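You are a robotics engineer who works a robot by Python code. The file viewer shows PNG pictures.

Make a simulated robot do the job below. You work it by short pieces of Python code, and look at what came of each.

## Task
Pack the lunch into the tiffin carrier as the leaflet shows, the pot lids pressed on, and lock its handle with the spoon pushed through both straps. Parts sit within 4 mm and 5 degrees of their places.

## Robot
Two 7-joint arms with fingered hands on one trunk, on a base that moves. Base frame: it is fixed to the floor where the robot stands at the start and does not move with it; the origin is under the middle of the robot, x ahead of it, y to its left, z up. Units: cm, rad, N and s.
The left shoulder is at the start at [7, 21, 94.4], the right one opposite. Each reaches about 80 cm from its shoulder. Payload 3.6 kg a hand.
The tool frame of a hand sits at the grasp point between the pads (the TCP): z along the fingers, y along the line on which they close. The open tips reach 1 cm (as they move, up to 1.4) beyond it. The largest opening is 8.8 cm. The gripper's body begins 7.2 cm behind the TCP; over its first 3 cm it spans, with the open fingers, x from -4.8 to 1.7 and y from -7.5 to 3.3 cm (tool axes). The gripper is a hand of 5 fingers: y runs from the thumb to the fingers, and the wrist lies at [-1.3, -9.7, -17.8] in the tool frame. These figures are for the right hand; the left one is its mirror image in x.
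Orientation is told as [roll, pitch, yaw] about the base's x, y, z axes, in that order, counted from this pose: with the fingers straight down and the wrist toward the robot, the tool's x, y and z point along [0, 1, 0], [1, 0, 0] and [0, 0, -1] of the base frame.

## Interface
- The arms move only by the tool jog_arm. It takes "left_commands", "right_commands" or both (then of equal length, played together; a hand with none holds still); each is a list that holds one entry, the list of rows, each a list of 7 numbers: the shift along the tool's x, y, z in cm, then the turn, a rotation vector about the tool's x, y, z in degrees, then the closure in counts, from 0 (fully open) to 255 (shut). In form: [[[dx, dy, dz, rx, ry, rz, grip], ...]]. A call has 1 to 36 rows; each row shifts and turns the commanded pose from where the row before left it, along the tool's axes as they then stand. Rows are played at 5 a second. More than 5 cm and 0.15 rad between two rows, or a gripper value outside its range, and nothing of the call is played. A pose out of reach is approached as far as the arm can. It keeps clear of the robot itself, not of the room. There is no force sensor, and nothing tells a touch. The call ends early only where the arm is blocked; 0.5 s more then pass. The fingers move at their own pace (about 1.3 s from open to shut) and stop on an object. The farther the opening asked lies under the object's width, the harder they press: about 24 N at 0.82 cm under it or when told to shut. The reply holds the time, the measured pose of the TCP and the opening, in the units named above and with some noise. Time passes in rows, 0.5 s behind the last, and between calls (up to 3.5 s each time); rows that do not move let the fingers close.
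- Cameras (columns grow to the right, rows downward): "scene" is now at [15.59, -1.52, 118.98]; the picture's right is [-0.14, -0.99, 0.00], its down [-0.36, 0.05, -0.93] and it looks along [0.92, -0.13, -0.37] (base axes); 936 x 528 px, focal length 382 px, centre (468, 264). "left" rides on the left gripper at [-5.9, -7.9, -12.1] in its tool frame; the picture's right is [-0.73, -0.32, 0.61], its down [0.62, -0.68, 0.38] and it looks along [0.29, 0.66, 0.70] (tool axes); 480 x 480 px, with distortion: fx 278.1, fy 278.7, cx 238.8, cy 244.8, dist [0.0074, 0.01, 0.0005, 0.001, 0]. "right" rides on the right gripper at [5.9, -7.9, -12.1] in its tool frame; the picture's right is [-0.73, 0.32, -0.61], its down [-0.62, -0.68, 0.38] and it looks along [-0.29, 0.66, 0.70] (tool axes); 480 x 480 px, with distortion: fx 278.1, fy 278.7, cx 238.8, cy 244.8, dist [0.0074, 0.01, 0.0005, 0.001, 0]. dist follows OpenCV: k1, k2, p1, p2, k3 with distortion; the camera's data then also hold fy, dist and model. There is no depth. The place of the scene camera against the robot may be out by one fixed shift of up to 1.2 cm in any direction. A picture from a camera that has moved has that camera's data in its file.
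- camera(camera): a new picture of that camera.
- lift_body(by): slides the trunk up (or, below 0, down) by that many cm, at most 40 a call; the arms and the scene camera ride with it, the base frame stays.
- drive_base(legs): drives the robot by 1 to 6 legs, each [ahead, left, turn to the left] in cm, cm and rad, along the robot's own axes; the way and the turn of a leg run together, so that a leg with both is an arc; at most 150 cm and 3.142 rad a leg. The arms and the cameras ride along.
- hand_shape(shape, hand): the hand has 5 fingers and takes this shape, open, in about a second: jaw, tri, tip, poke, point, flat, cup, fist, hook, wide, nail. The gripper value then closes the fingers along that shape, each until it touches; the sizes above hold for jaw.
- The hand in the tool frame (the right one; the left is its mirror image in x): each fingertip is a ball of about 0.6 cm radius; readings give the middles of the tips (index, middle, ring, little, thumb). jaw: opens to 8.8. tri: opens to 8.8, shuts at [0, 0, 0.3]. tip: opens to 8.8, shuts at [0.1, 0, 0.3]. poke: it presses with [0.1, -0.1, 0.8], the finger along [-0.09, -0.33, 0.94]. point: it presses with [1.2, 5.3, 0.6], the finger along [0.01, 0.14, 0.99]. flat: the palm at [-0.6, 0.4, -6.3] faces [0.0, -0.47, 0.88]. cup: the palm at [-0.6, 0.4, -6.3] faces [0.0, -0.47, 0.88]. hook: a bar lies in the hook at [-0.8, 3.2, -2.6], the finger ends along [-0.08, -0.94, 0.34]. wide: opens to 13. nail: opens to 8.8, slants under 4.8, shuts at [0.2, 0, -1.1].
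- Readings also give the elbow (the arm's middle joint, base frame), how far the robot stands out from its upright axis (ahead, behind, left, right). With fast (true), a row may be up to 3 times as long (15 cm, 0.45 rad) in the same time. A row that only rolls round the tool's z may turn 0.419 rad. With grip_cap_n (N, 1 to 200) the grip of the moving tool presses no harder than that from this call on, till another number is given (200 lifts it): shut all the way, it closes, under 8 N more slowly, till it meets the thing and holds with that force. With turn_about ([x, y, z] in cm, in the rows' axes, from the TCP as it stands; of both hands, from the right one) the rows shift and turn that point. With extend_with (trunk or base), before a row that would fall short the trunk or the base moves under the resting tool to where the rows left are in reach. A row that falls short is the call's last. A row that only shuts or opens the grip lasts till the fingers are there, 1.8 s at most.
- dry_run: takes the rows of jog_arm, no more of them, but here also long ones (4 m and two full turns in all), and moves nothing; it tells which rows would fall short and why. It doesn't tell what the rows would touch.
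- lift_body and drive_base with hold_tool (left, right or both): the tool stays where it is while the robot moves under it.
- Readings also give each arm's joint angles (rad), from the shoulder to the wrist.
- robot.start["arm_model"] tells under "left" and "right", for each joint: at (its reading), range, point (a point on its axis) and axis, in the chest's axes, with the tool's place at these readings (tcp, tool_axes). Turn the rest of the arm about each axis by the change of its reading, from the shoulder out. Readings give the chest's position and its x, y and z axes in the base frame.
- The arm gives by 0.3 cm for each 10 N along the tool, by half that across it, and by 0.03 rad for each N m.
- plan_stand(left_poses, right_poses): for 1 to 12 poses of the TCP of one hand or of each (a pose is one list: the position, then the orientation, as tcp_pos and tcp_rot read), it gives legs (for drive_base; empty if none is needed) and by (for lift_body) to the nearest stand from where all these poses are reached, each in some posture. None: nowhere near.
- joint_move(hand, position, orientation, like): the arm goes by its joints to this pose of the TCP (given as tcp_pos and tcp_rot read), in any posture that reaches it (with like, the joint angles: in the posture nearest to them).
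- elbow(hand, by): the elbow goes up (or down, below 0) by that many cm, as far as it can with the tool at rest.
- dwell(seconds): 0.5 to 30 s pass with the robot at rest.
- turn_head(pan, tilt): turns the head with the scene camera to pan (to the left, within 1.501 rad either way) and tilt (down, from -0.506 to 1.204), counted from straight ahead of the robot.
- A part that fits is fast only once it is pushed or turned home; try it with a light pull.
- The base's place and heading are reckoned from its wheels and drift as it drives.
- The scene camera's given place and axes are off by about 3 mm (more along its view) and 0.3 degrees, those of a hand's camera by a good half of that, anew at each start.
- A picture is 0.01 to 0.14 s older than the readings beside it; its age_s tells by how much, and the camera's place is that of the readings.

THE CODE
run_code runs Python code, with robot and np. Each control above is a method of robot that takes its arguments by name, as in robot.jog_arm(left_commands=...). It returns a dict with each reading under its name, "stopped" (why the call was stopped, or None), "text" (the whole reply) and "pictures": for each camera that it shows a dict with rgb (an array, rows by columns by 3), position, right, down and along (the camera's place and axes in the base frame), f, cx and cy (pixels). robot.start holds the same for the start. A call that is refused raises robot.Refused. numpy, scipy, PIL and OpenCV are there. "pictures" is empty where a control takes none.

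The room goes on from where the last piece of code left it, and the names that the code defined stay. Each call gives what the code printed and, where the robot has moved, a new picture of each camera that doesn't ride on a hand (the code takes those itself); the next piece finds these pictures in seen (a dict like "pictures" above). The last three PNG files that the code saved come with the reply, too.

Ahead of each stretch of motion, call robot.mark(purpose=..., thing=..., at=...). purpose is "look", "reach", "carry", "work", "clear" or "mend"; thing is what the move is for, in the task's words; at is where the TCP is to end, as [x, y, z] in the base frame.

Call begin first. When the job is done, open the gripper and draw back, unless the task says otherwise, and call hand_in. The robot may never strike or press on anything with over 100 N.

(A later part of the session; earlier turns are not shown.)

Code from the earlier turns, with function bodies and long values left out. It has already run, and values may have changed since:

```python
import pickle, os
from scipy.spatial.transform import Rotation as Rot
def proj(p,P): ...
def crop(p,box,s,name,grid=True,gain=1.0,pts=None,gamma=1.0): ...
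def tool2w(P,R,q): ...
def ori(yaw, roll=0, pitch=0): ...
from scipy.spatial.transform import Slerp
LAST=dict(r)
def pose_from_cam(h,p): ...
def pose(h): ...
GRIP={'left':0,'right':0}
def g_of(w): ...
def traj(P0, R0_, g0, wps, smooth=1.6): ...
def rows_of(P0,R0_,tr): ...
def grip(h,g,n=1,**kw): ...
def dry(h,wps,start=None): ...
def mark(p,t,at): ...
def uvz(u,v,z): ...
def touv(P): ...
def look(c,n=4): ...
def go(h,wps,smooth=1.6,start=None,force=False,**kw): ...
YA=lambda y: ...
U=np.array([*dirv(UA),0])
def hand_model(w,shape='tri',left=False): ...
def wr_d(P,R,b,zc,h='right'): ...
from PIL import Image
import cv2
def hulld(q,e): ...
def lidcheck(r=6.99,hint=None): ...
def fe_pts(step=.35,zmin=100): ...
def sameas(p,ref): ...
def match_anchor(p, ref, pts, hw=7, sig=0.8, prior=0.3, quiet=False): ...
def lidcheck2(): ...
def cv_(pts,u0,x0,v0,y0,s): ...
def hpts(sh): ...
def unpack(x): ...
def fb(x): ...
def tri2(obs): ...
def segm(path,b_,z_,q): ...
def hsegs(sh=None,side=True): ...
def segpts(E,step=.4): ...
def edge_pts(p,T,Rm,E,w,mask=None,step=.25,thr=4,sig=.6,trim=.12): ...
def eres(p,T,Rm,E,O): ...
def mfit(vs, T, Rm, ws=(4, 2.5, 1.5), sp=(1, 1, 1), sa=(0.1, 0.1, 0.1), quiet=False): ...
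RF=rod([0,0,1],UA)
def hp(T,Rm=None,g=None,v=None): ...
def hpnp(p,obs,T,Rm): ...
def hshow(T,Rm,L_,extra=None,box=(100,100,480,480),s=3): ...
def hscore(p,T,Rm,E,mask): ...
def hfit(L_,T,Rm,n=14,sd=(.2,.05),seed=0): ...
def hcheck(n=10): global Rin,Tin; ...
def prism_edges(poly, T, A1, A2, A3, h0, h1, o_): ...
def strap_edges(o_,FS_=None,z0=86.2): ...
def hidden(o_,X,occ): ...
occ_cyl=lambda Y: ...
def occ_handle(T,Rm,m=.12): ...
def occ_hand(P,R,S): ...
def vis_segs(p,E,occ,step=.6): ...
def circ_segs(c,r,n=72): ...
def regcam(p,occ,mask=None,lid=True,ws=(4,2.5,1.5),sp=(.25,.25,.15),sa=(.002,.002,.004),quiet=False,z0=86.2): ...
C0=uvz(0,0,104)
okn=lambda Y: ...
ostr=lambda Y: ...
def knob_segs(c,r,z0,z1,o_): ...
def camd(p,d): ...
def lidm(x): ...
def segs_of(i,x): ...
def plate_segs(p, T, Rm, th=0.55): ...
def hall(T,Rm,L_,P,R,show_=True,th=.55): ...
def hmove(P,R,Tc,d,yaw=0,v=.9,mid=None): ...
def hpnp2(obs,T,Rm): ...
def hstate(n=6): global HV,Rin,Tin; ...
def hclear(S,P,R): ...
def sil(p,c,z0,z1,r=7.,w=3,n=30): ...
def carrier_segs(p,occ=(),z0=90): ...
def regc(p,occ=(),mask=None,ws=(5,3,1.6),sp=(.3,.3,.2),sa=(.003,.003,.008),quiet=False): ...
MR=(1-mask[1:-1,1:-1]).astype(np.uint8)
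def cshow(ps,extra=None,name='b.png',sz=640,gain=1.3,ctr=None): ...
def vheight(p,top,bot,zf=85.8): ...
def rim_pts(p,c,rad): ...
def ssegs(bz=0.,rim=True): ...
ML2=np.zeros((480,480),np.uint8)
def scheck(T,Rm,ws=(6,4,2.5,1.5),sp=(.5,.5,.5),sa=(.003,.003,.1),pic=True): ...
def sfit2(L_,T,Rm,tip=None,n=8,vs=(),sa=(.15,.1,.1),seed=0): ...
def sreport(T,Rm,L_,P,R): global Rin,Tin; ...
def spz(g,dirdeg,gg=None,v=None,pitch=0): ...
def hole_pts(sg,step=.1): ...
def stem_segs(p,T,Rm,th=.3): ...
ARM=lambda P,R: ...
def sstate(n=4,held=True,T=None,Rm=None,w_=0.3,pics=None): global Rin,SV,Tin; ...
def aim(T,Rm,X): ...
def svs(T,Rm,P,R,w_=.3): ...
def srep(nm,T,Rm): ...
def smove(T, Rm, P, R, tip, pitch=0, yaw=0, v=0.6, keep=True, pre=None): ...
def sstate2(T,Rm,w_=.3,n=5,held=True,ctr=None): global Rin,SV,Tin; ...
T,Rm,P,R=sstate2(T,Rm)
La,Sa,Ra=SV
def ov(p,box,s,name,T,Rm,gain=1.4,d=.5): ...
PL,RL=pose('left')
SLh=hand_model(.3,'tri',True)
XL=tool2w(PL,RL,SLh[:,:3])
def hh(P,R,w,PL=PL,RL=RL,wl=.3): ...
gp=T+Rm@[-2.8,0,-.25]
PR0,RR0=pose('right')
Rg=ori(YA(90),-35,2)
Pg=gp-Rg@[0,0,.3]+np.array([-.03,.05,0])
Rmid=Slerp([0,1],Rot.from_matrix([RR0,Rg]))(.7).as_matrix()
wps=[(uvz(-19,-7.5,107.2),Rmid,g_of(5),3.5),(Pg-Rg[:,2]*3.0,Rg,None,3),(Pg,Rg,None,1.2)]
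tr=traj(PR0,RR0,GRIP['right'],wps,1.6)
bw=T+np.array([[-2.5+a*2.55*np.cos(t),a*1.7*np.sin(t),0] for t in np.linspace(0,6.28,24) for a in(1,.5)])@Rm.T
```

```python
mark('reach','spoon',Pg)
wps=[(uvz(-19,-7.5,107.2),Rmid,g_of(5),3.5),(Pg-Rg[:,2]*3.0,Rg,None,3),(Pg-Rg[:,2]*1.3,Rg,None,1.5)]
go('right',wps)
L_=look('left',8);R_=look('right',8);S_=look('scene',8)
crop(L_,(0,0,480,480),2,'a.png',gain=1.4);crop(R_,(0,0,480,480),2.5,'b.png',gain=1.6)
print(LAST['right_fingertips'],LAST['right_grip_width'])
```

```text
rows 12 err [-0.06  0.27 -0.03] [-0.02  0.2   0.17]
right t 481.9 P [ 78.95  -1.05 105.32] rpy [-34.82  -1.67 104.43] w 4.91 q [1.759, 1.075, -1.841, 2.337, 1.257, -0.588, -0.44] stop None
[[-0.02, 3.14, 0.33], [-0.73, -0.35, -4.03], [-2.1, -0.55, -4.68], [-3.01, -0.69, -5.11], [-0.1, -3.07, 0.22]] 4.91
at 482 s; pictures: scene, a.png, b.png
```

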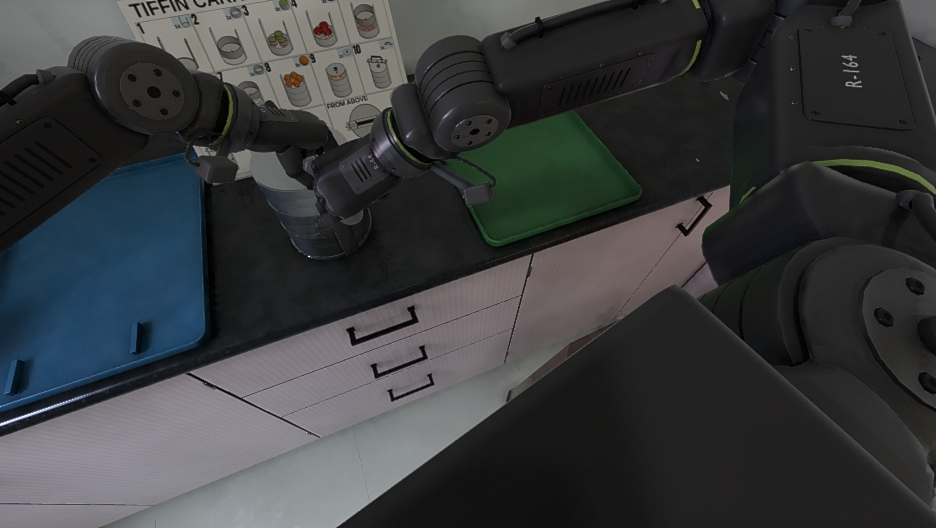

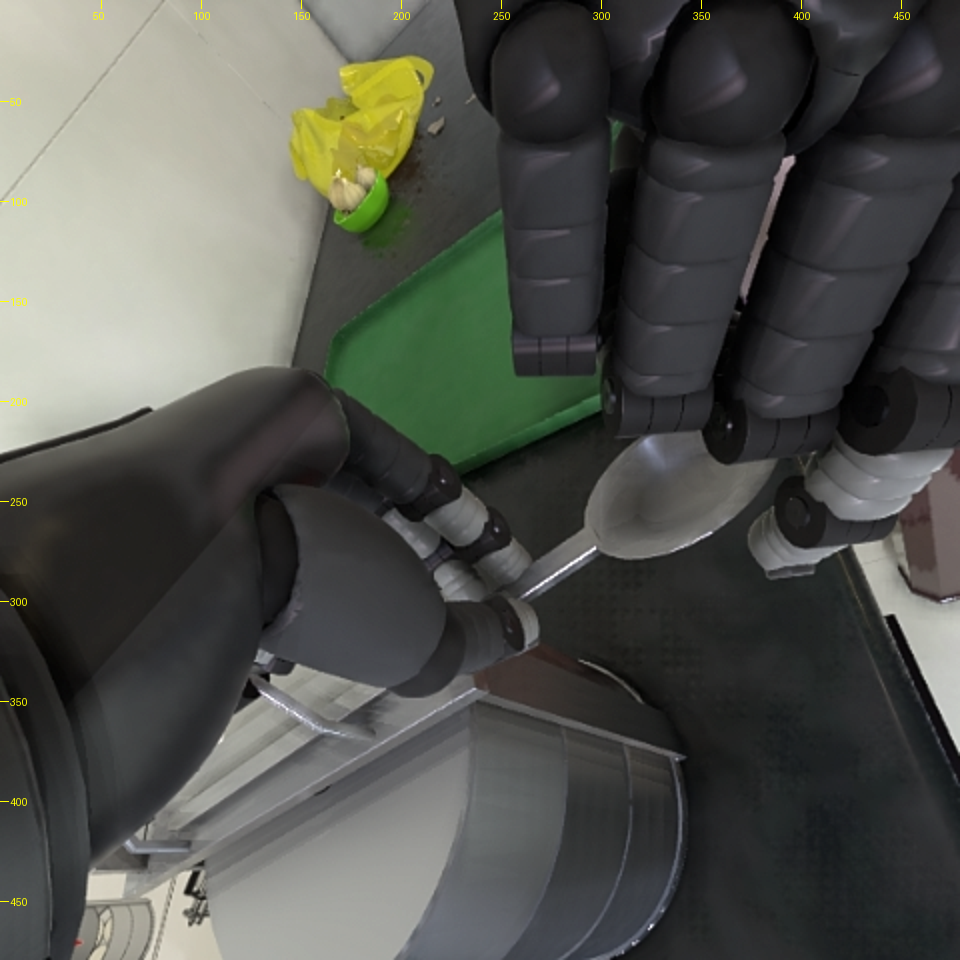

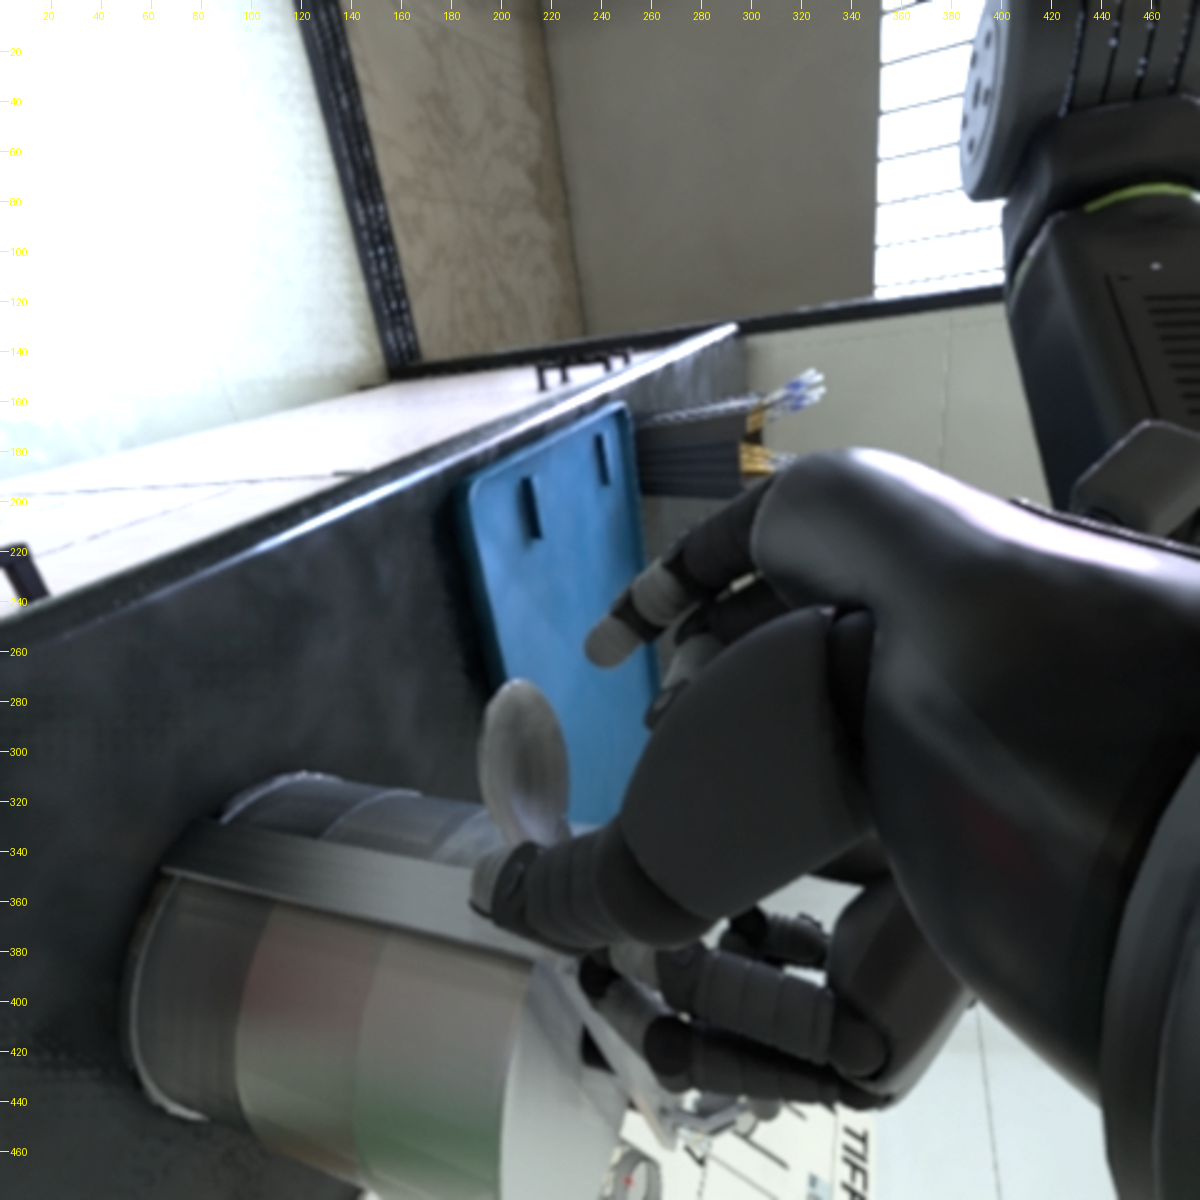

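```python
PR,RR=pose_from_cam('right',R_);PL,RL=pose_from_cam('left',L_)
ohd=occ_hand(PL,RL,hand_model(.3,'tri',True));ohr=occ_hand(PR,RR,hand_model(5,'tip'))
Ra=regc(R_,[ohd,ohr],MR);La=regc(L_,[ohr],ML2,ws=(5,3,1.5),sp=(.15,.15,.15))
print(Ra['T'],La['T'])
def inmap(p,P,R): return C0+p['Q'].T@(P-p['T']-C0),p['Q'].T@R
PRm,RRm=inmap(Ra,PR,RR);print(touv(PR),touv(PRm))
ft=np.array(LAST['right_fingertips'])[[0,4]];X=tool2w(PRm,RRm,ft);print([touv(x) for x in X])
def ball(p,c,r=.6):
    d=c-p['position'];d/=np.linalg.norm(d);a=np.cross(d,[0,0,1]);a/=np.linalg.norm(a);b=np.cross(d,a);return np.array([c+r*(np.cos(t)*a+np.sin(t)*b) for t in np.linspace(0,6.28,20)])
for p,box,s,n in((La,(240,180,440,340),7,'a.png'),(Ra,(40,220,340,480),5,'b.png')):
    pts=np.vstack([segpts(carrier_segs(p,()),.5),T+segpts(ssegs(),.4)@Rm.T]+[ball(p,x) for x in X]);crop(p,box,s,n,gain=1.6,pts=proj(p,pts))
```

```text
mfit d [-0.15  0.25  0.02] [-0.12  0.   -0.54] [172] med 0.21
mfit d [-0.03 -0.08 -0.02] [-0.11  0.03 -0.  ] [137] med 0.25
[-0.15  0.25  0.02] [-0.03 -0.08 -0.02]
[-17.01   0.43 105.32] [-16.93  -0.01 105.29]
[array([-16.83,   3.14, 105.13]), array([-16.62,  -3.07, 105.07])]
at 482 s; pictures: a.png, b.png
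```

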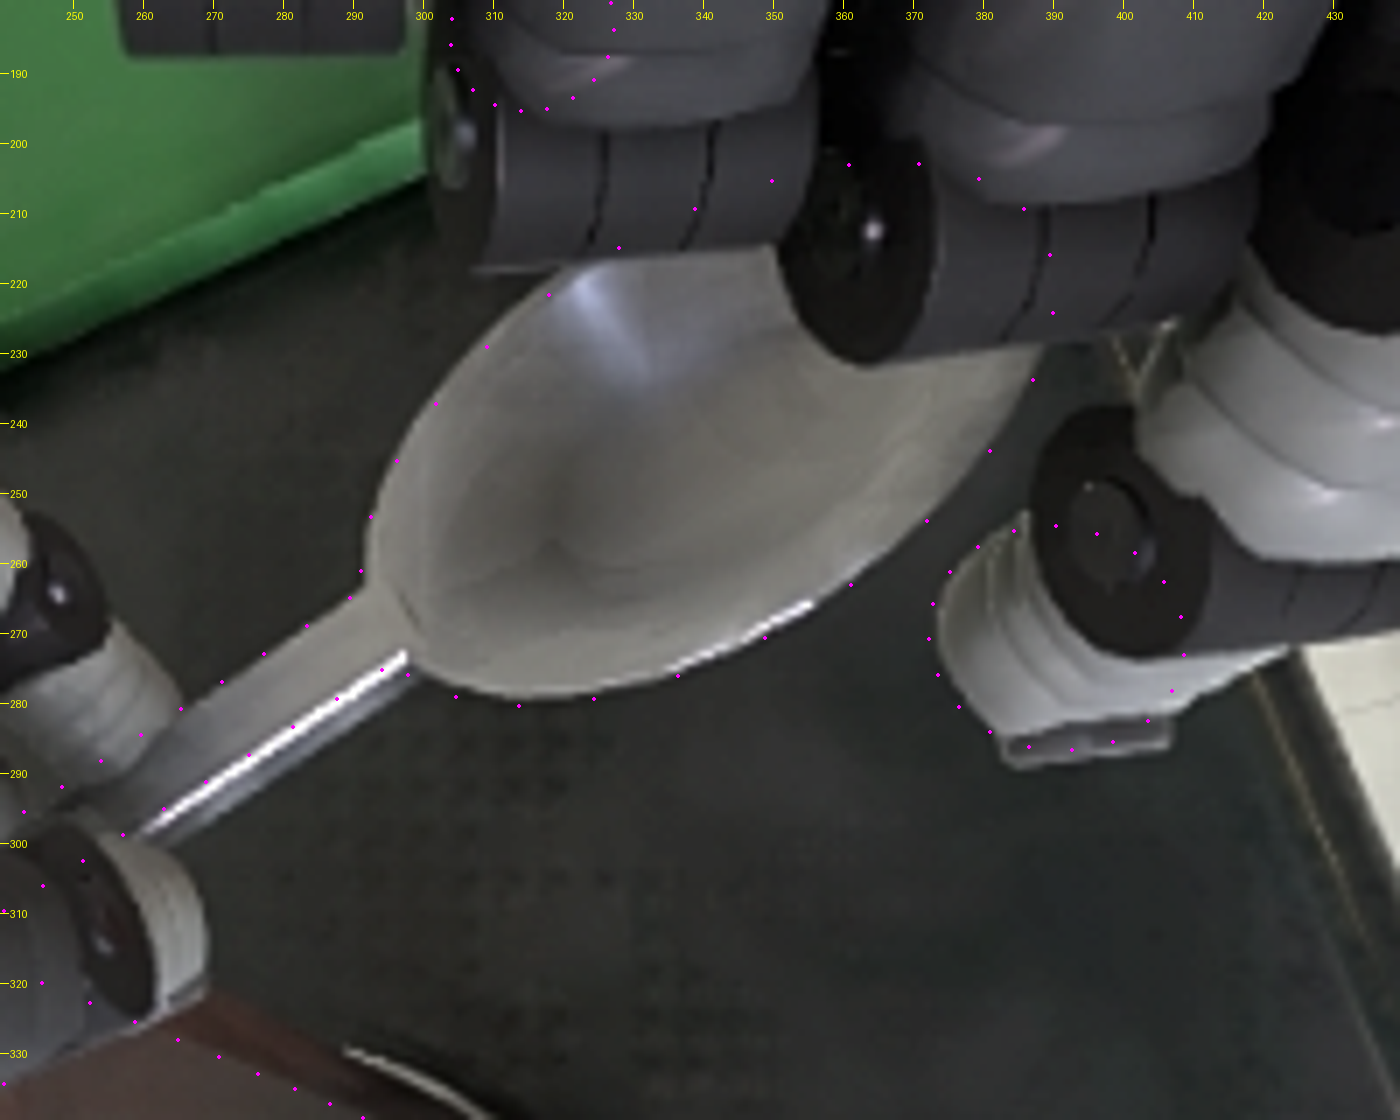

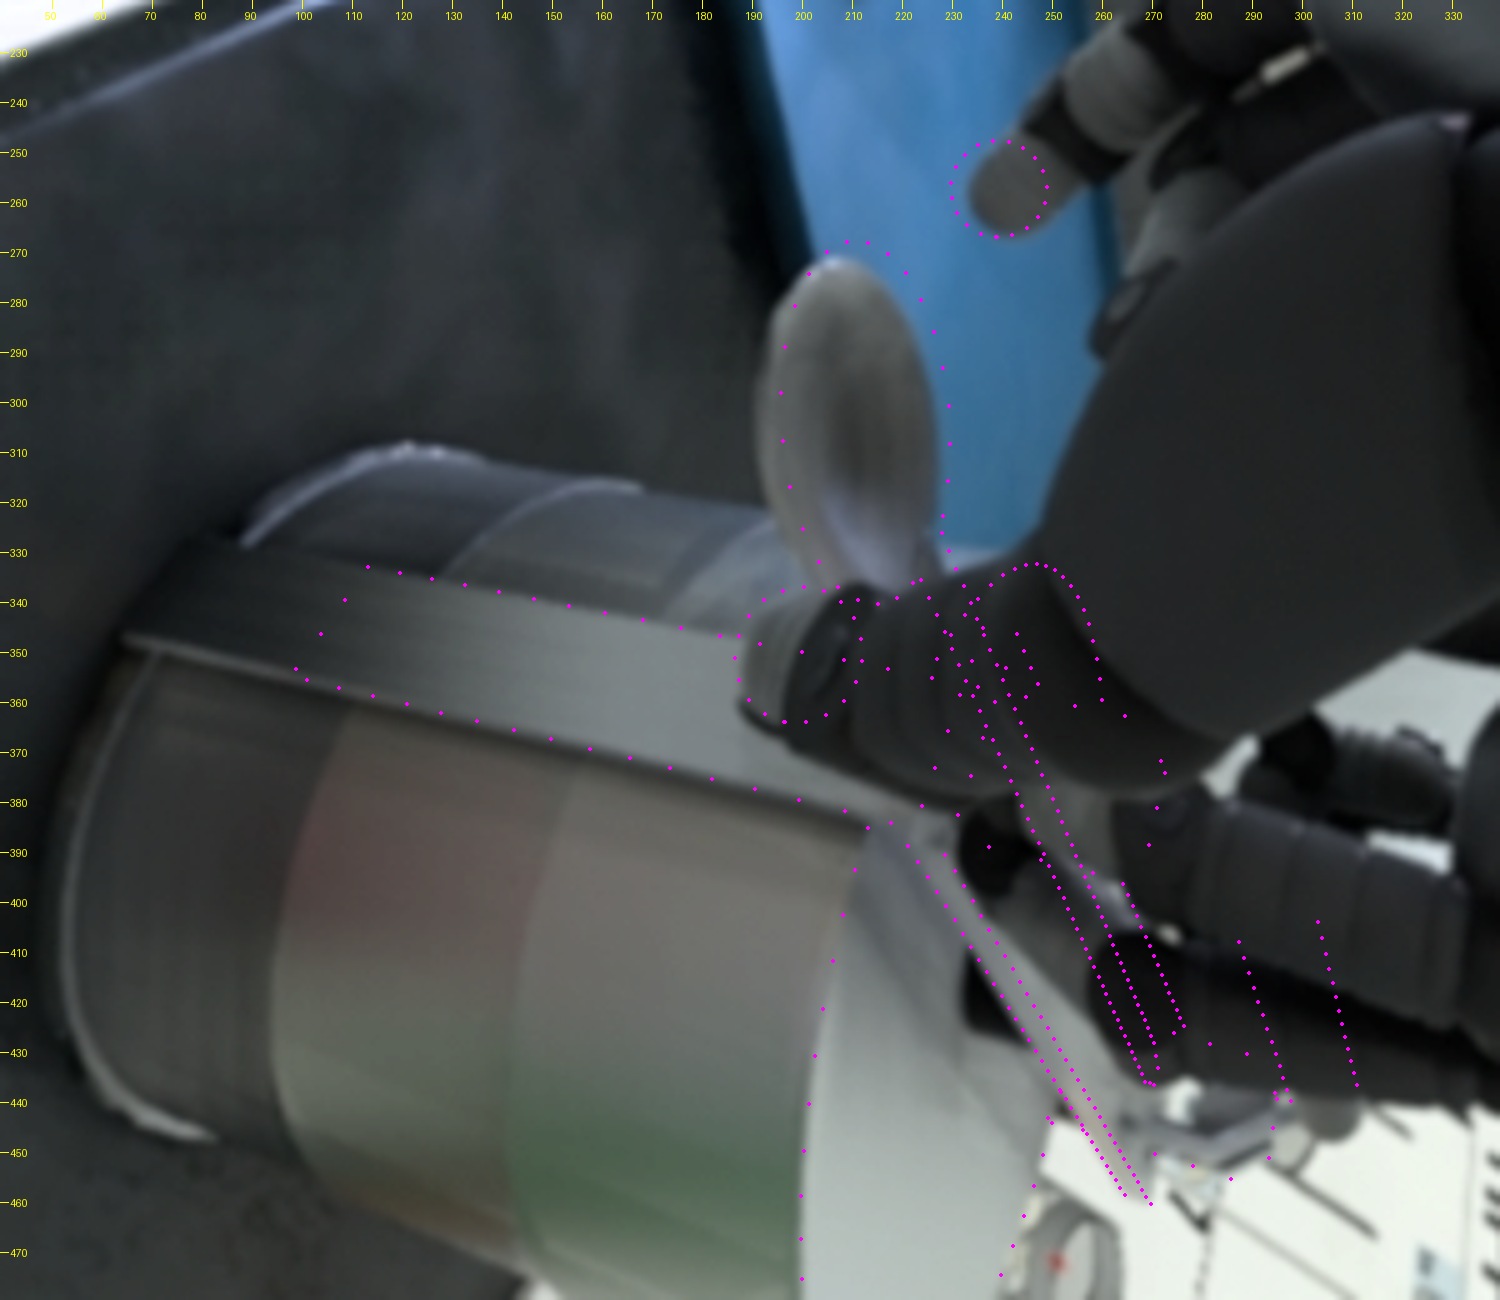

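```python
def bowlfit(views,T,Rm,n=4):
    vs=[]
    for p,m,oc in views:
        E=[(Rm.T@(a-T),Rm.T@(b_-T)) for a,b_ in vis_segs(p,[(T+Rm@a,T+Rm@b_) for a,b_ in ssegs()[5:]],oc,.5)];vs.append((p,[(a-[-2.5,0,0],b_-[-2.5,0,0]) for a,b_ in E],m))
    c,Q=mfit(vs,T+Rm@[-2.5,0,0],Rm,ws=(6,4,2.5,1.5),sp=(.3,.3,.3),sa=(.05,.03,.01))
    return c,Q
c,Q=bowlfit([(La,ML2,[ohr]),(Ra,MR,[ohr])],T,Rm);print(touv(c),np.degrees(Rot.from_matrix(RF.T@Q).as_rotvec()))
Tb=c-Q@[-2.5,0,0];ims=[]
for p,box,s,n in((La,(270,180,410,320),6,'a.png'),(Ra,(150,230,290,370),6,'b.png')):
    pts=np.vstack([Tb+segpts(ssegs(),.4)@Q.T]+[ball(p,x) for x in X]);crop(p,box,s,n,gain=1.6,pts=proj(p,pts));ims.append(np.array(Image.open(n)))
os.remove('b.png');Image.fromarray(np.hstack(ims)).save('a.png')
```

```text
mfit d [-0.03 -0.06  0.02] [-2.    0.66  0.05] [28, 0] med 0.10
[-15.82   0.1  104.31] [-0.14  0.99 -1.11]
at 482 s; pictures: a.png
```

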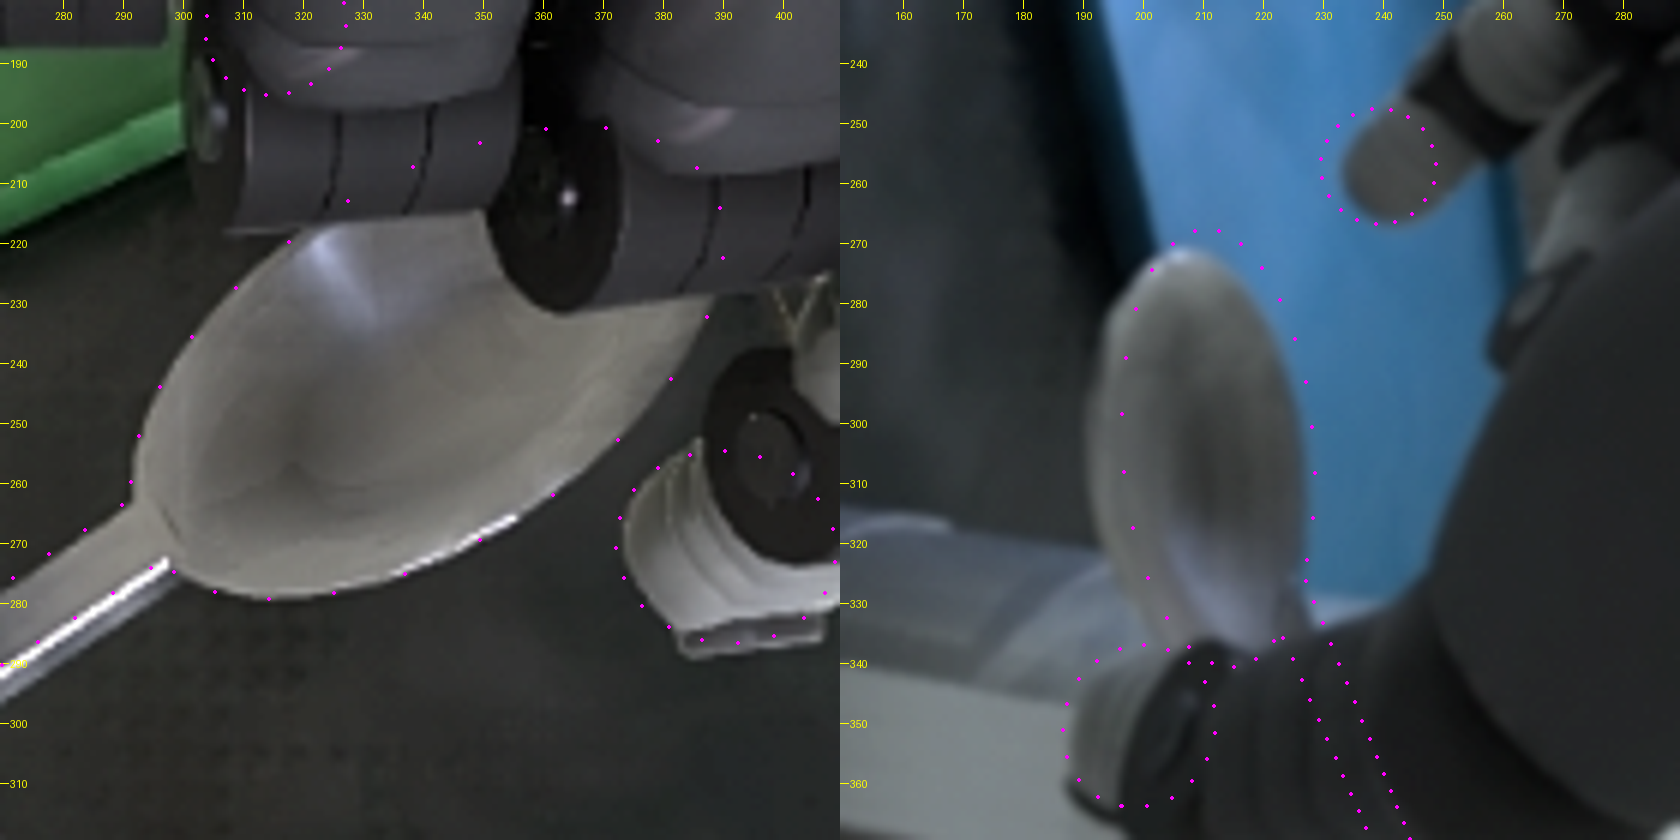

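```python
for nm,pr,(P_,R__) in (('reg',Ra,(PRm,RRm)),('kin',R_,(PR,RR))):
    oh_=lambda Y:np.zeros(Y.shape[:-1],bool)
    mk=np.ones((480,480),np.uint8);mk[332:]=0
    c,Q=bowlfit([(La,ML2,[ohr]),(pr,mk.astype(ML2.dtype) if ML2[470,470] or True else None,[])],T,Rm)
    print(nm,touv(c),np.degrees(Rot.from_matrix(RF.T@Q).as_rotvec()),'rel',RF.T@(c-P_), 'index seen by left',proj(La,tool2w(P_,R__,ft[:1])))
print(ML2.dtype,ML2[300,100],ML2[400,300],MR[300,400],MR[100,100])
```

```text
mfit d [-0.12  0.08  0.26] [-0.71  0.99  0.11] [28, 8] med 0.11
reg [-15.88   0.25 104.55] [ 1.16  1.3  -1.05] rel [ 1.05  0.26 -0.74] index seen by left [[389.93 270.61]]
mfit d [-0.03 -0.06  0.02] [-2.03  0.64  0.04] [28, 0] med 0.12
kin [-15.82   0.1  104.31] [-0.17  0.96 -1.12] rel [ 1.19 -0.33 -1.  ] index seen by left [[398.6  278.85]]
uint8 1 0 1 0
at 482 s; pictures: none, as the robot has not moved
```

```python
mk=np.zeros((480,480),np.uint8);mk[332:]=1;ims=[]
for nm,pr,(P_,R__) in (('reg',Ra,(PRm,RRm)),('kin',R_,(PR,RR))):
    c,Q=bowlfit([(La,ML2,[ohr]),(pr,mk,[])],T,Rm)
    print(nm,touv(c),np.degrees(Rot.from_matrix(RF.T@Q).as_rotvec()),'rel',RF.T@(c-P_))
    crop(pr,(150,230,290,370),6,'t.png',gain=1.6,pts=proj(pr,c-Q@[-2.5,0,0]+segpts(ssegs(),.4)@Q.T));ims.append(np.array(Image.open('t.png')))
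os.remove('t.png');Image.fromarray(np.hstack(ims)).save('a.png')
```

```text
mfit d [ 0.03 -0.13 -0.14] [-1.77 -0.85  0.1 ] [28, 26] med 0.35
reg [-15.77   0.01 104.15] [ 0.08 -0.52 -1.08] rel [ 1.16  0.03 -1.14]
mfit d [-0.04 -0.03  0.01] [ 0.04 -0.7   0.02] [28, 27] med 0.28
kin [-15.83   0.12 104.3 ] [ 1.89 -0.39 -1.17] rel [ 1.19 -0.31 -1.02]
at 482 s; pictures: a.png
```

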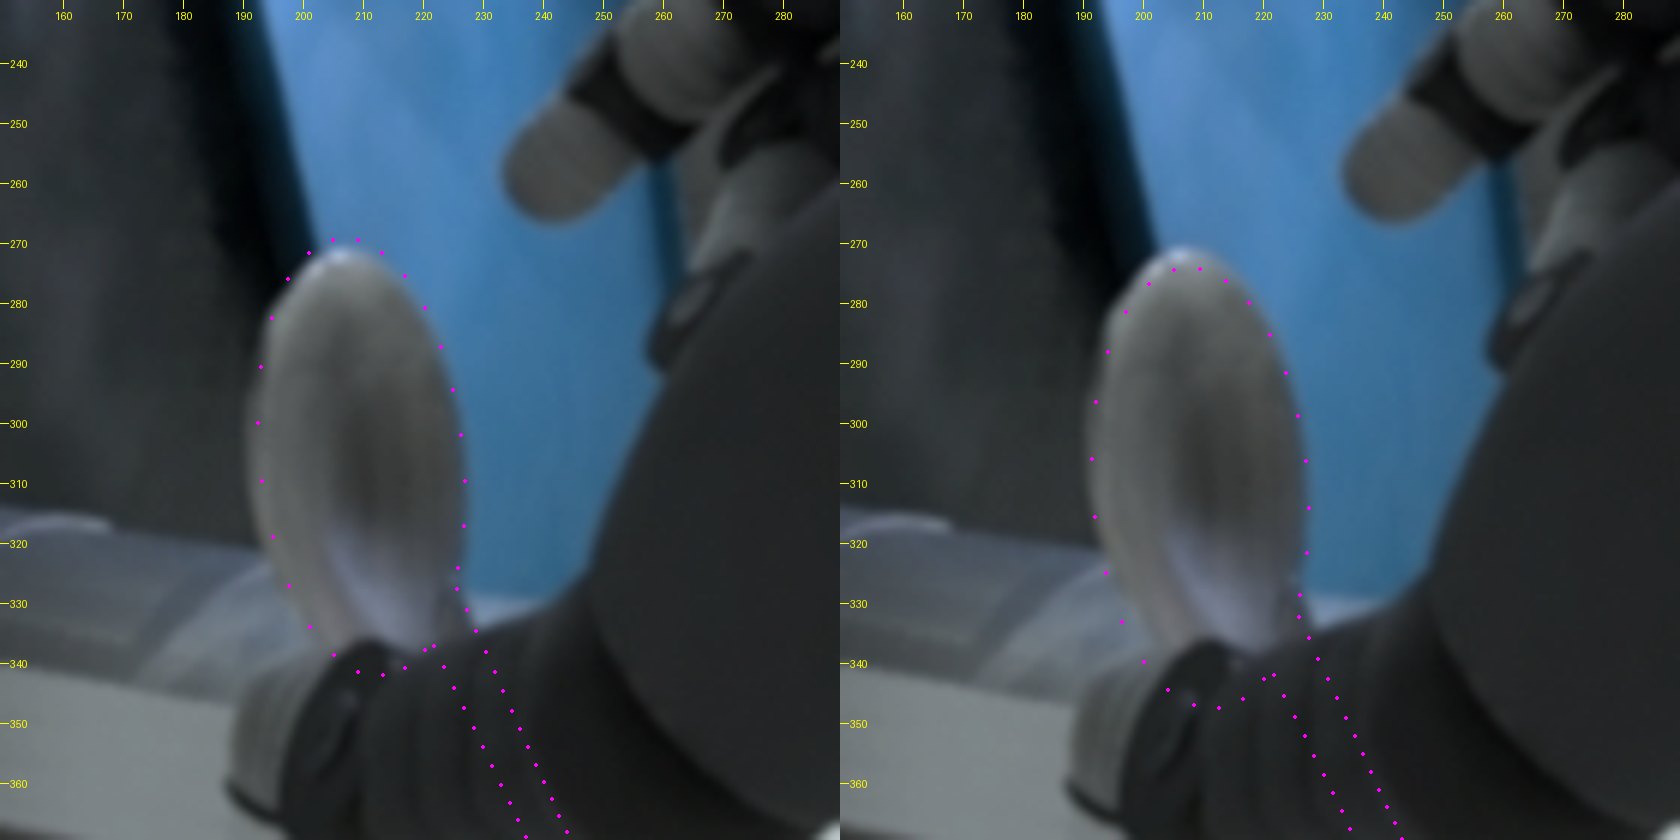

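```python
Pg=PR+RF@[.83,-.1,-1.16]
mark('reach','spoon',Pg)
go('right',[(Pg,Rg,g_of(4.3),.8)],start=(PR,RR),smooth=1.2)
L_=look('left',6);R_=look('right',6)
PR,RR=pose_from_cam('right',R_);print(PR-Pg)
ft=np.array(LAST['right_fingertips'])[[0,4]];print(ft)
La=regc(L_,[ohr],ML2,ws=(5,3,1.5),sp=(.15,.15,.15))
ohr=occ_hand(PR,RR,hand_model(4.3,'tip'));Ra=regc(R_,[ohd,ohr],MR);PRm,RRm=inmap(Ra,PR,RR)
mk=np.zeros((480,480),np.uint8);mk[305:]=1;mk[:,228:]=1
for nm,pr,(P_,R__) in (('reg',Ra,(PRm,RRm)),('kin',R_,(PR,RR))):
    c,Q=bowlfit([(La,ML2,[ohr]),(pr,mk,[])],T,Rm)
    print(nm,touv(c),touv(P_),'rel',RF.T@(c-P_),[RF.T@(x-c) for x in tool2w(P_,R__,ft)])
crop(L_,(250,160,430,340),5,'a.png',gain=1.6);crop(R_,(150,220,330,400),5,'b.png',gain=1.8)
```

```text
rows 3 err [-0.06  0.11 -0.15] [ 0.15 -0.42 -0.35]
right t 483.6 P [ 79.72  -0.85 104.01] rpy [-35.46  -1.68 103.94] w 4.24 q [1.717, 1.061, -1.847, 2.311, 1.192, -0.564, -0.421] stop None
[-0.06  0.11 -0.15]
[[-0.02  2.79  0.38]
 [ 0.07 -2.8   0.24]]
mfit d [-0.05 -0.1  -0.  ] [-0.18  0.01 -0.27] [174] med 0.42
mfit d [-0.25  0.24  0.07] [-0.08 -0.02 -0.36] [175] med 0.28
mfit d [-0.02 -0.03  0.07] [-0.56  0.04 -0.02] [18, 3] med 0.13
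reg [-15.8    0.12 104.36] [-16.03   0.06 103.94] rel [0.23 0.05 0.42] [array([-0.05,  2.75, -0.63]), array([-0.09, -2.84, -0.74])]
mfit d [ 0.07 -0.14 -0.15] [-0.99 -0.71 -0.02] [18, 7] med 0.12
kin [-15.74  -0.01 104.14] [-16.21   0.45 104.01] rel [ 0.47 -0.46  0.13] [array([-0.27,  3.26, -0.35]), array([-0.35, -2.33, -0.45])]
at 484 s; pictures: scene, a.png, b.png
```

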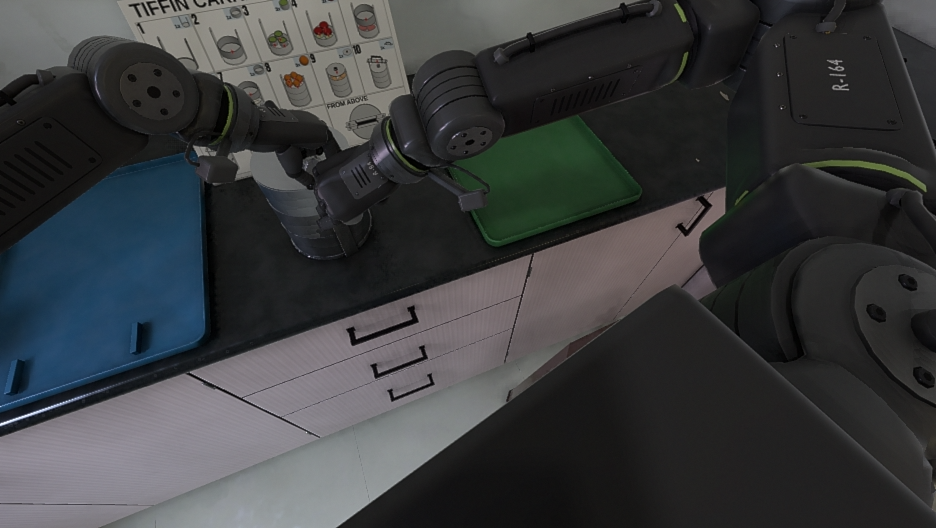

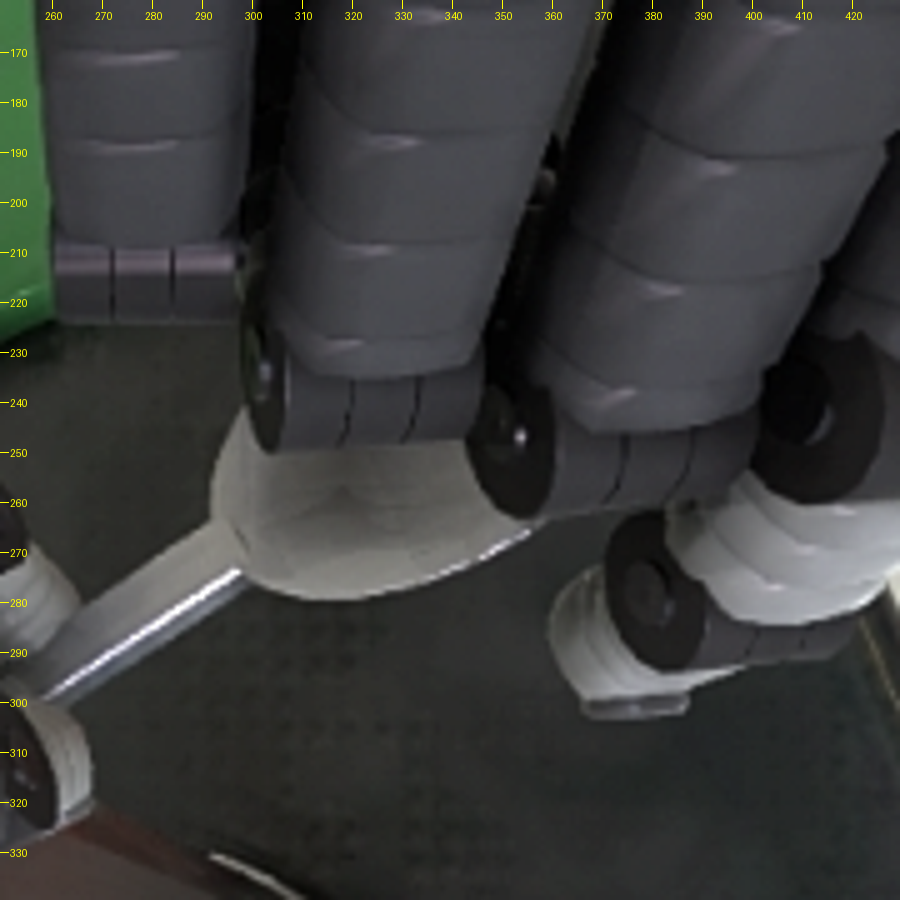

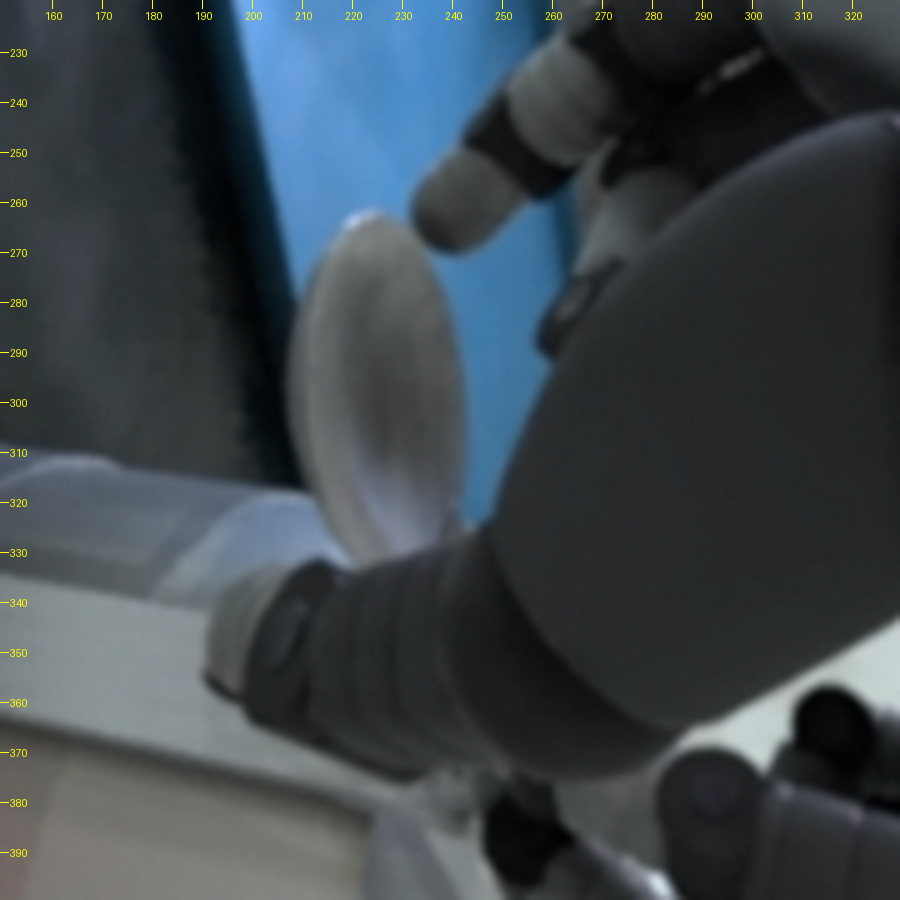

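```python
ims=[];X=tool2w(PRm,RRm,ft)
for p,box in((La,(270,190,410,330)),(Ra,(160,235,300,375)),(R_,(160,235,300,375))):
    crop(p,box,4.5,'t.png',gain=1.8,pts=proj(p,np.vstack([T+segpts(ssegs(),.4)@Rm.T]+[ball(p,x) for x in X])));ims.append(np.array(Image.open('t.png')))
os.remove('t.png');os.remove('b.png');Image.fromarray(np.hstack(ims)).save('a.png')
print(touv(T+Rm@[-2.5,0,0]),[touv(x) for x in X])
```

```text
[-15.78   0.14 104.29] [array([-15.85,   2.87, 103.73]), array([-15.89,  -2.73, 103.62])]
at 484 s; pictures: a.png
```

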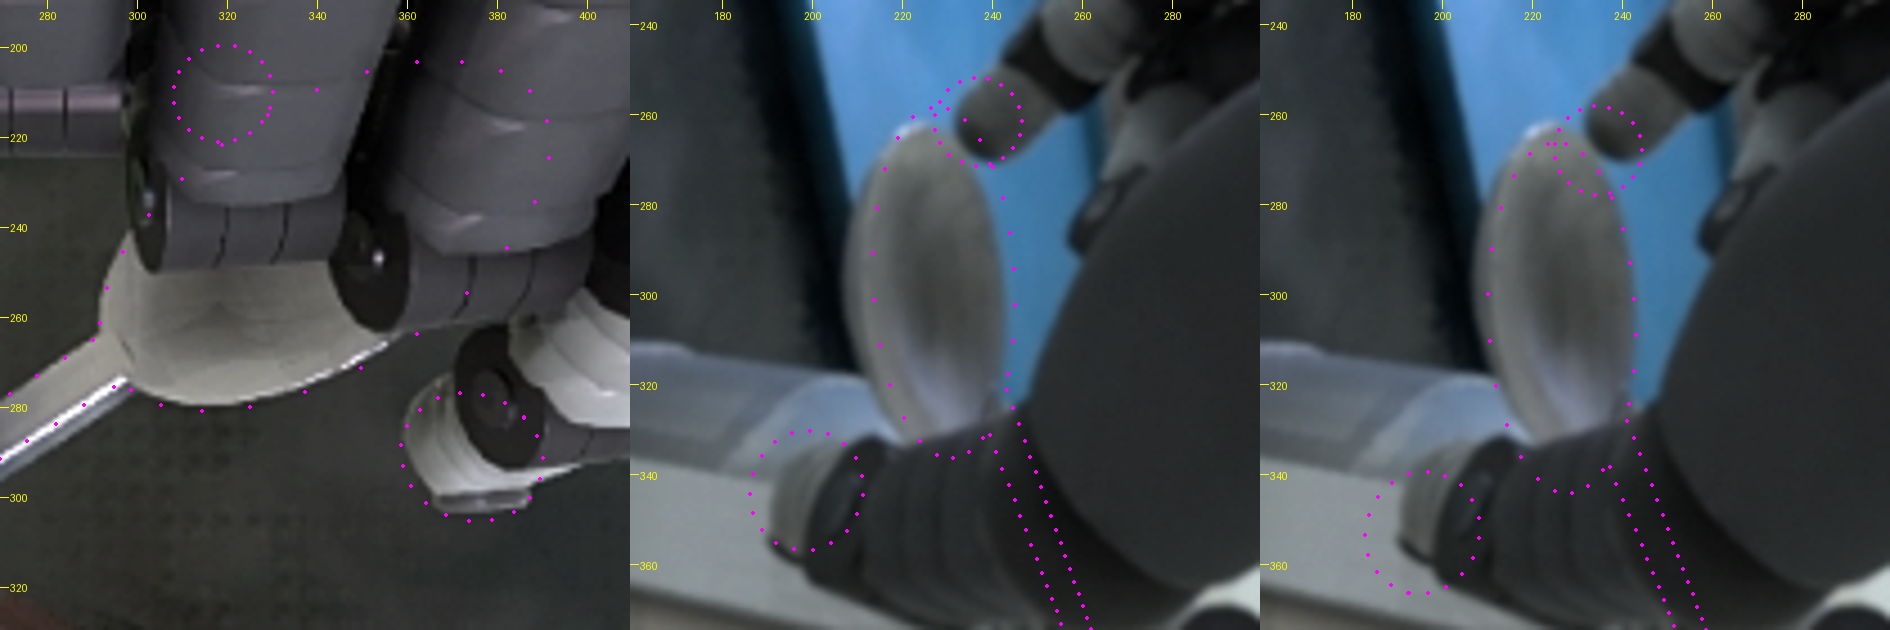

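```python
mark('reach','spoon',PR)
r=grip('right',g_of(2.7),grip_cap_n=3)
L_=look('left',6);R_=look('right',6)
crop(L_,(250,160,430,340),5,'a.png',gain=1.6);crop(R_,(150,220,330,400),5,'b.png',gain=1.8);print(LAST['clock'],LAST['left_grip_width'])
```

```text
w 2.57 [[0.13, 1.62, 0.35], [-0.76, -0.26, -4.43], [-2.18, -0.47, -5.12], [-3.07, -0.54, -5.58], [-0.01, -2.03, 0.2]] None
485.1 0.19
at 485 s; pictures: scene, a.png, b.png
```

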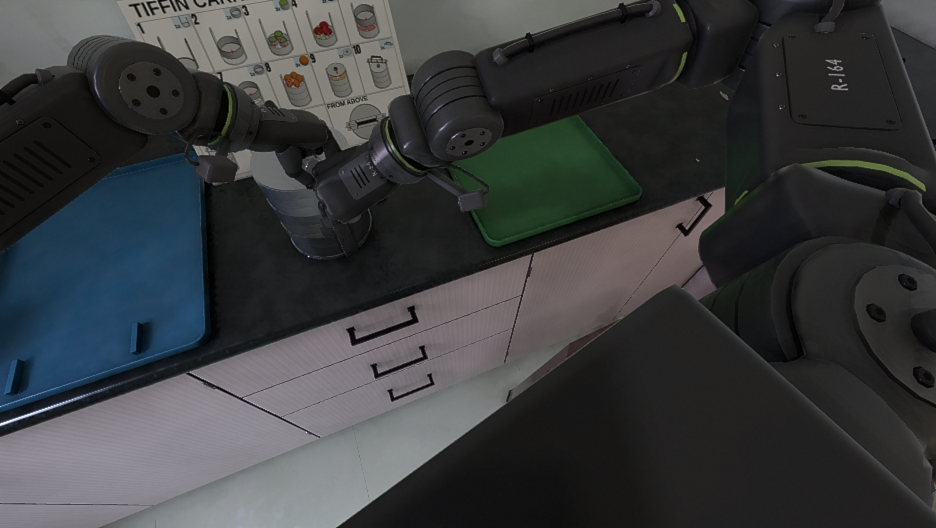

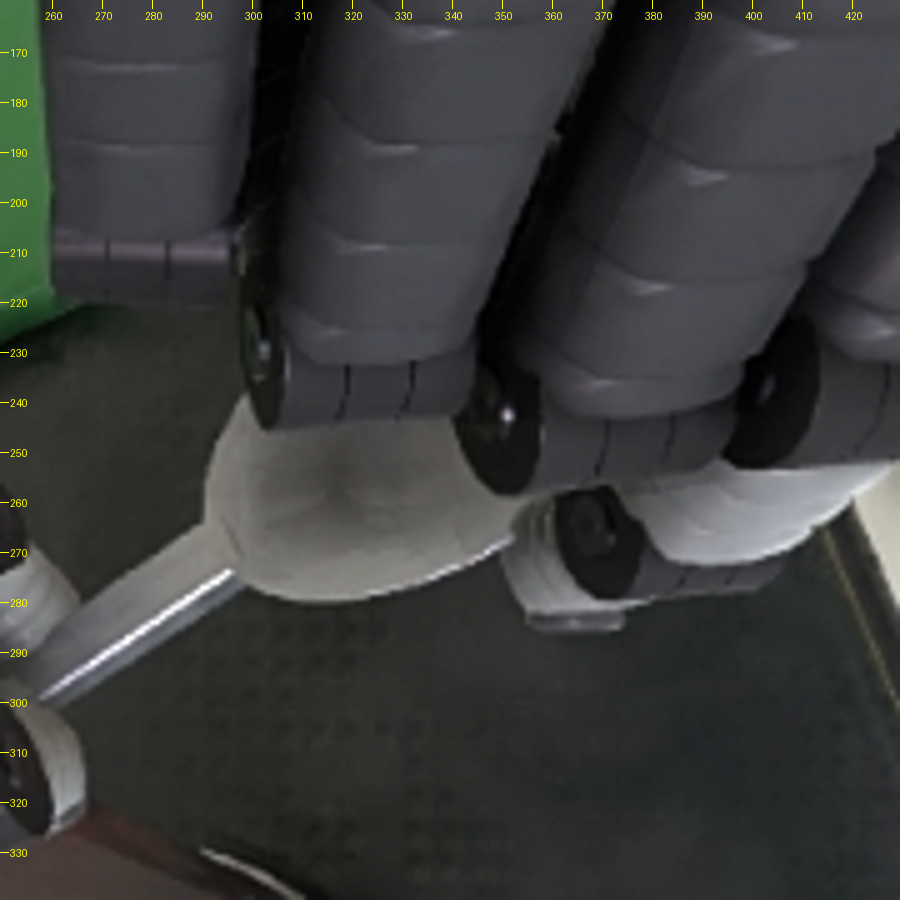

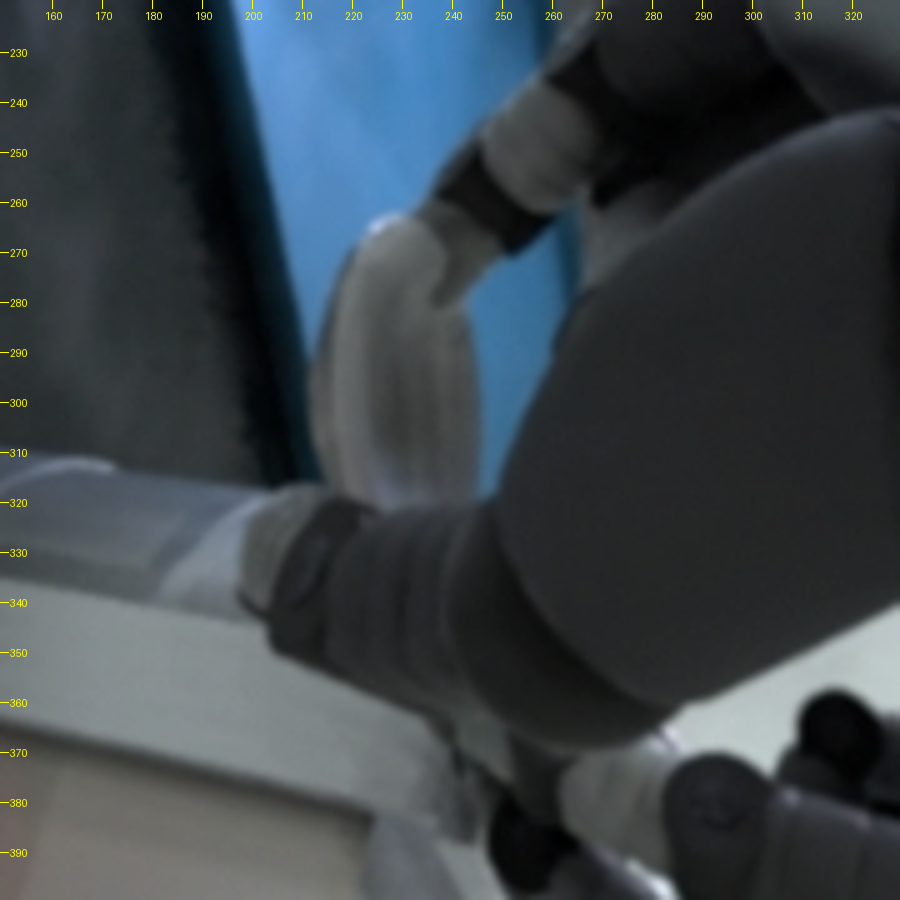

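```python
PL,RL=pose_from_cam('left',L_);PR,RR=pose_from_cam('right',R_)
cam_t=RL.T@(L_['position']-PL);cam_R=np.array([RL.T@L_[a] for a in('right','down','along')])
def vcam(P,R):
    q=dict(L_);q['position']=P+R@cam_t
    for a,v_ in zip(('right','down','along'),cam_R):q[a]=R@v_
    return q
MD=cv2.dilate(ML2,np.ones((21,21),np.uint8))
tg=np.array([uvz(u_,v_,104) for u_ in(4.5,7.4,9.5,-7.4,-9.5,0) for v_ in(-1,1.7)])
res=[];Sh=hand_model(2.5,'tri',True)
for yr in(-86,-100,-115,-70):
 for ro in(-15,0,15,30):
  for pi in(0,15,30):
   R1=ori(YA(yr),ro,pi);ang=np.degrees(Rot.from_matrix(R1@RL.T).magnitude())
   for u_ in(-10,-6,-2,2,6):
    for v_ in(6,9,12,15):
     for z_ in(108,111,114,117):
      P1=uvz(u_,v_,z_);q=proj(vcam(P1,R1),tg)
      if (q<15).any() or (q>465).any():continue
      ok=MD[q[:,1].astype(int),q[:,0].astype(int)]==0
      if not ok.all():continue
      cl=min(hclear(Sh,P1,R1))
      if cl<6:continue
      res.append((np.linalg.norm(P1-PL)+.25*ang,yr,ro,pi,u_,v_,z_,cl,np.round(touv(vcam(P1,R1)['position']),0).tolist(),np.round(q[[2,6]]).tolist()))
res.sort(key=lambda t:t[0]);print(len(res))
for r_ in res[:15]:print(r_)
Image.fromarray(ML2*255).save('a.png')
```

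```text
323
(np.float64(19.0439535264741), -86, 15, 30, -10, 6, 114, 8.52, [-18.0, 18.0, 119.0], [[241.0, 407.0], [329.0, 322.0]])
(np.float64(19.77344039437181), -86, 15, 30, -6, 6, 114, 7.12, [-14.0, 18.0, 119.0], [[261.0, 388.0], [361.0, 291.0]])
(np.float64(20.158100962228964), -100, 15, 15, -10, 6, 117, 10.56, [-16.0, 18.0, 125.0], [[247.0, 418.0], [322.0, 317.0]])
(np.float64(20.49901095421278), -100, 30, 15, -10, 6, 114, 8.32, [-18.0, 18.0, 119.0], [[273.0, 405.0], [323.0, 291.0]])
(np.float64(20.636869318613446), -86, 0, 30, -10, 6, 117, 10.66, [-17.0, 18.0, 124.0], [[214.0, 416.0], [324.0, 355.0]])
(np.float64(20.755456579844157), -100, 15, 15, -6, 6, 117, 9.37, [-12.0, 18.0, 125.0], [[265.0, 393.0], [346.0, 284.0]])
(np.float64(21.22849782211049), -100, 30, 15, -6, 6, 114, 6.75, [-14.0, 18.0, 119.0], [[285.0, 378.0], [341.0, 252.0]])
(np.float64(21.234224936228642), -86, 0, 30, -6, 6, 117, 9.67, [-13.0, 18.0, 124.0], [[240.0, 401.0], [361.0, 335.0]])
(np.float64(21.407222019567943), -100, 0, 30, -2, 6, 114, 6.89, [-6.0, 20.0, 121.0], [[236.0, 399.0], [359.0, 293.0]])
(np.float64(21.441945867663037), -86, 30, 30, -10, 6, 114, 8.57, [-19.0, 18.0, 117.0], [[288.0, 405.0], [351.0, 301.0]])
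(np.float64(21.508757137847496), -86, -15, 30, -10, 6, 117, 10.42, [-15.0, 18.0, 125.0], [[165.0, 405.0], [289.0, 367.0]])
(np.float64(21.546349064017043), -70, 30, 30, -10, 6, 114, 8.35, [-22.0, 15.0, 117.0], [[291.0, 355.0], [361.0, 279.0]])
(np.float64(21.661424550226563), -86, 15, 30, -2, 6, 114, 6.75, [-10.0, 18.0, 119.0], [[284.0, 366.0], [399.0, 255.0]])
(np.float64(21.69315579021325), -86, 15, 30, -10, 6, 117, 10.89, [-18.0, 18.0, 122.0], [[264.0, 418.0], [356.0, 336.0]])
(np.float64(22.106112755462693), -86, -15, 30, -6, 6, 117, 9.46, [-11.0, 18.0, 125.0], [[195.0, 396.0], [330.0, 355.0]])
at 485 s; pictures: a.png
```

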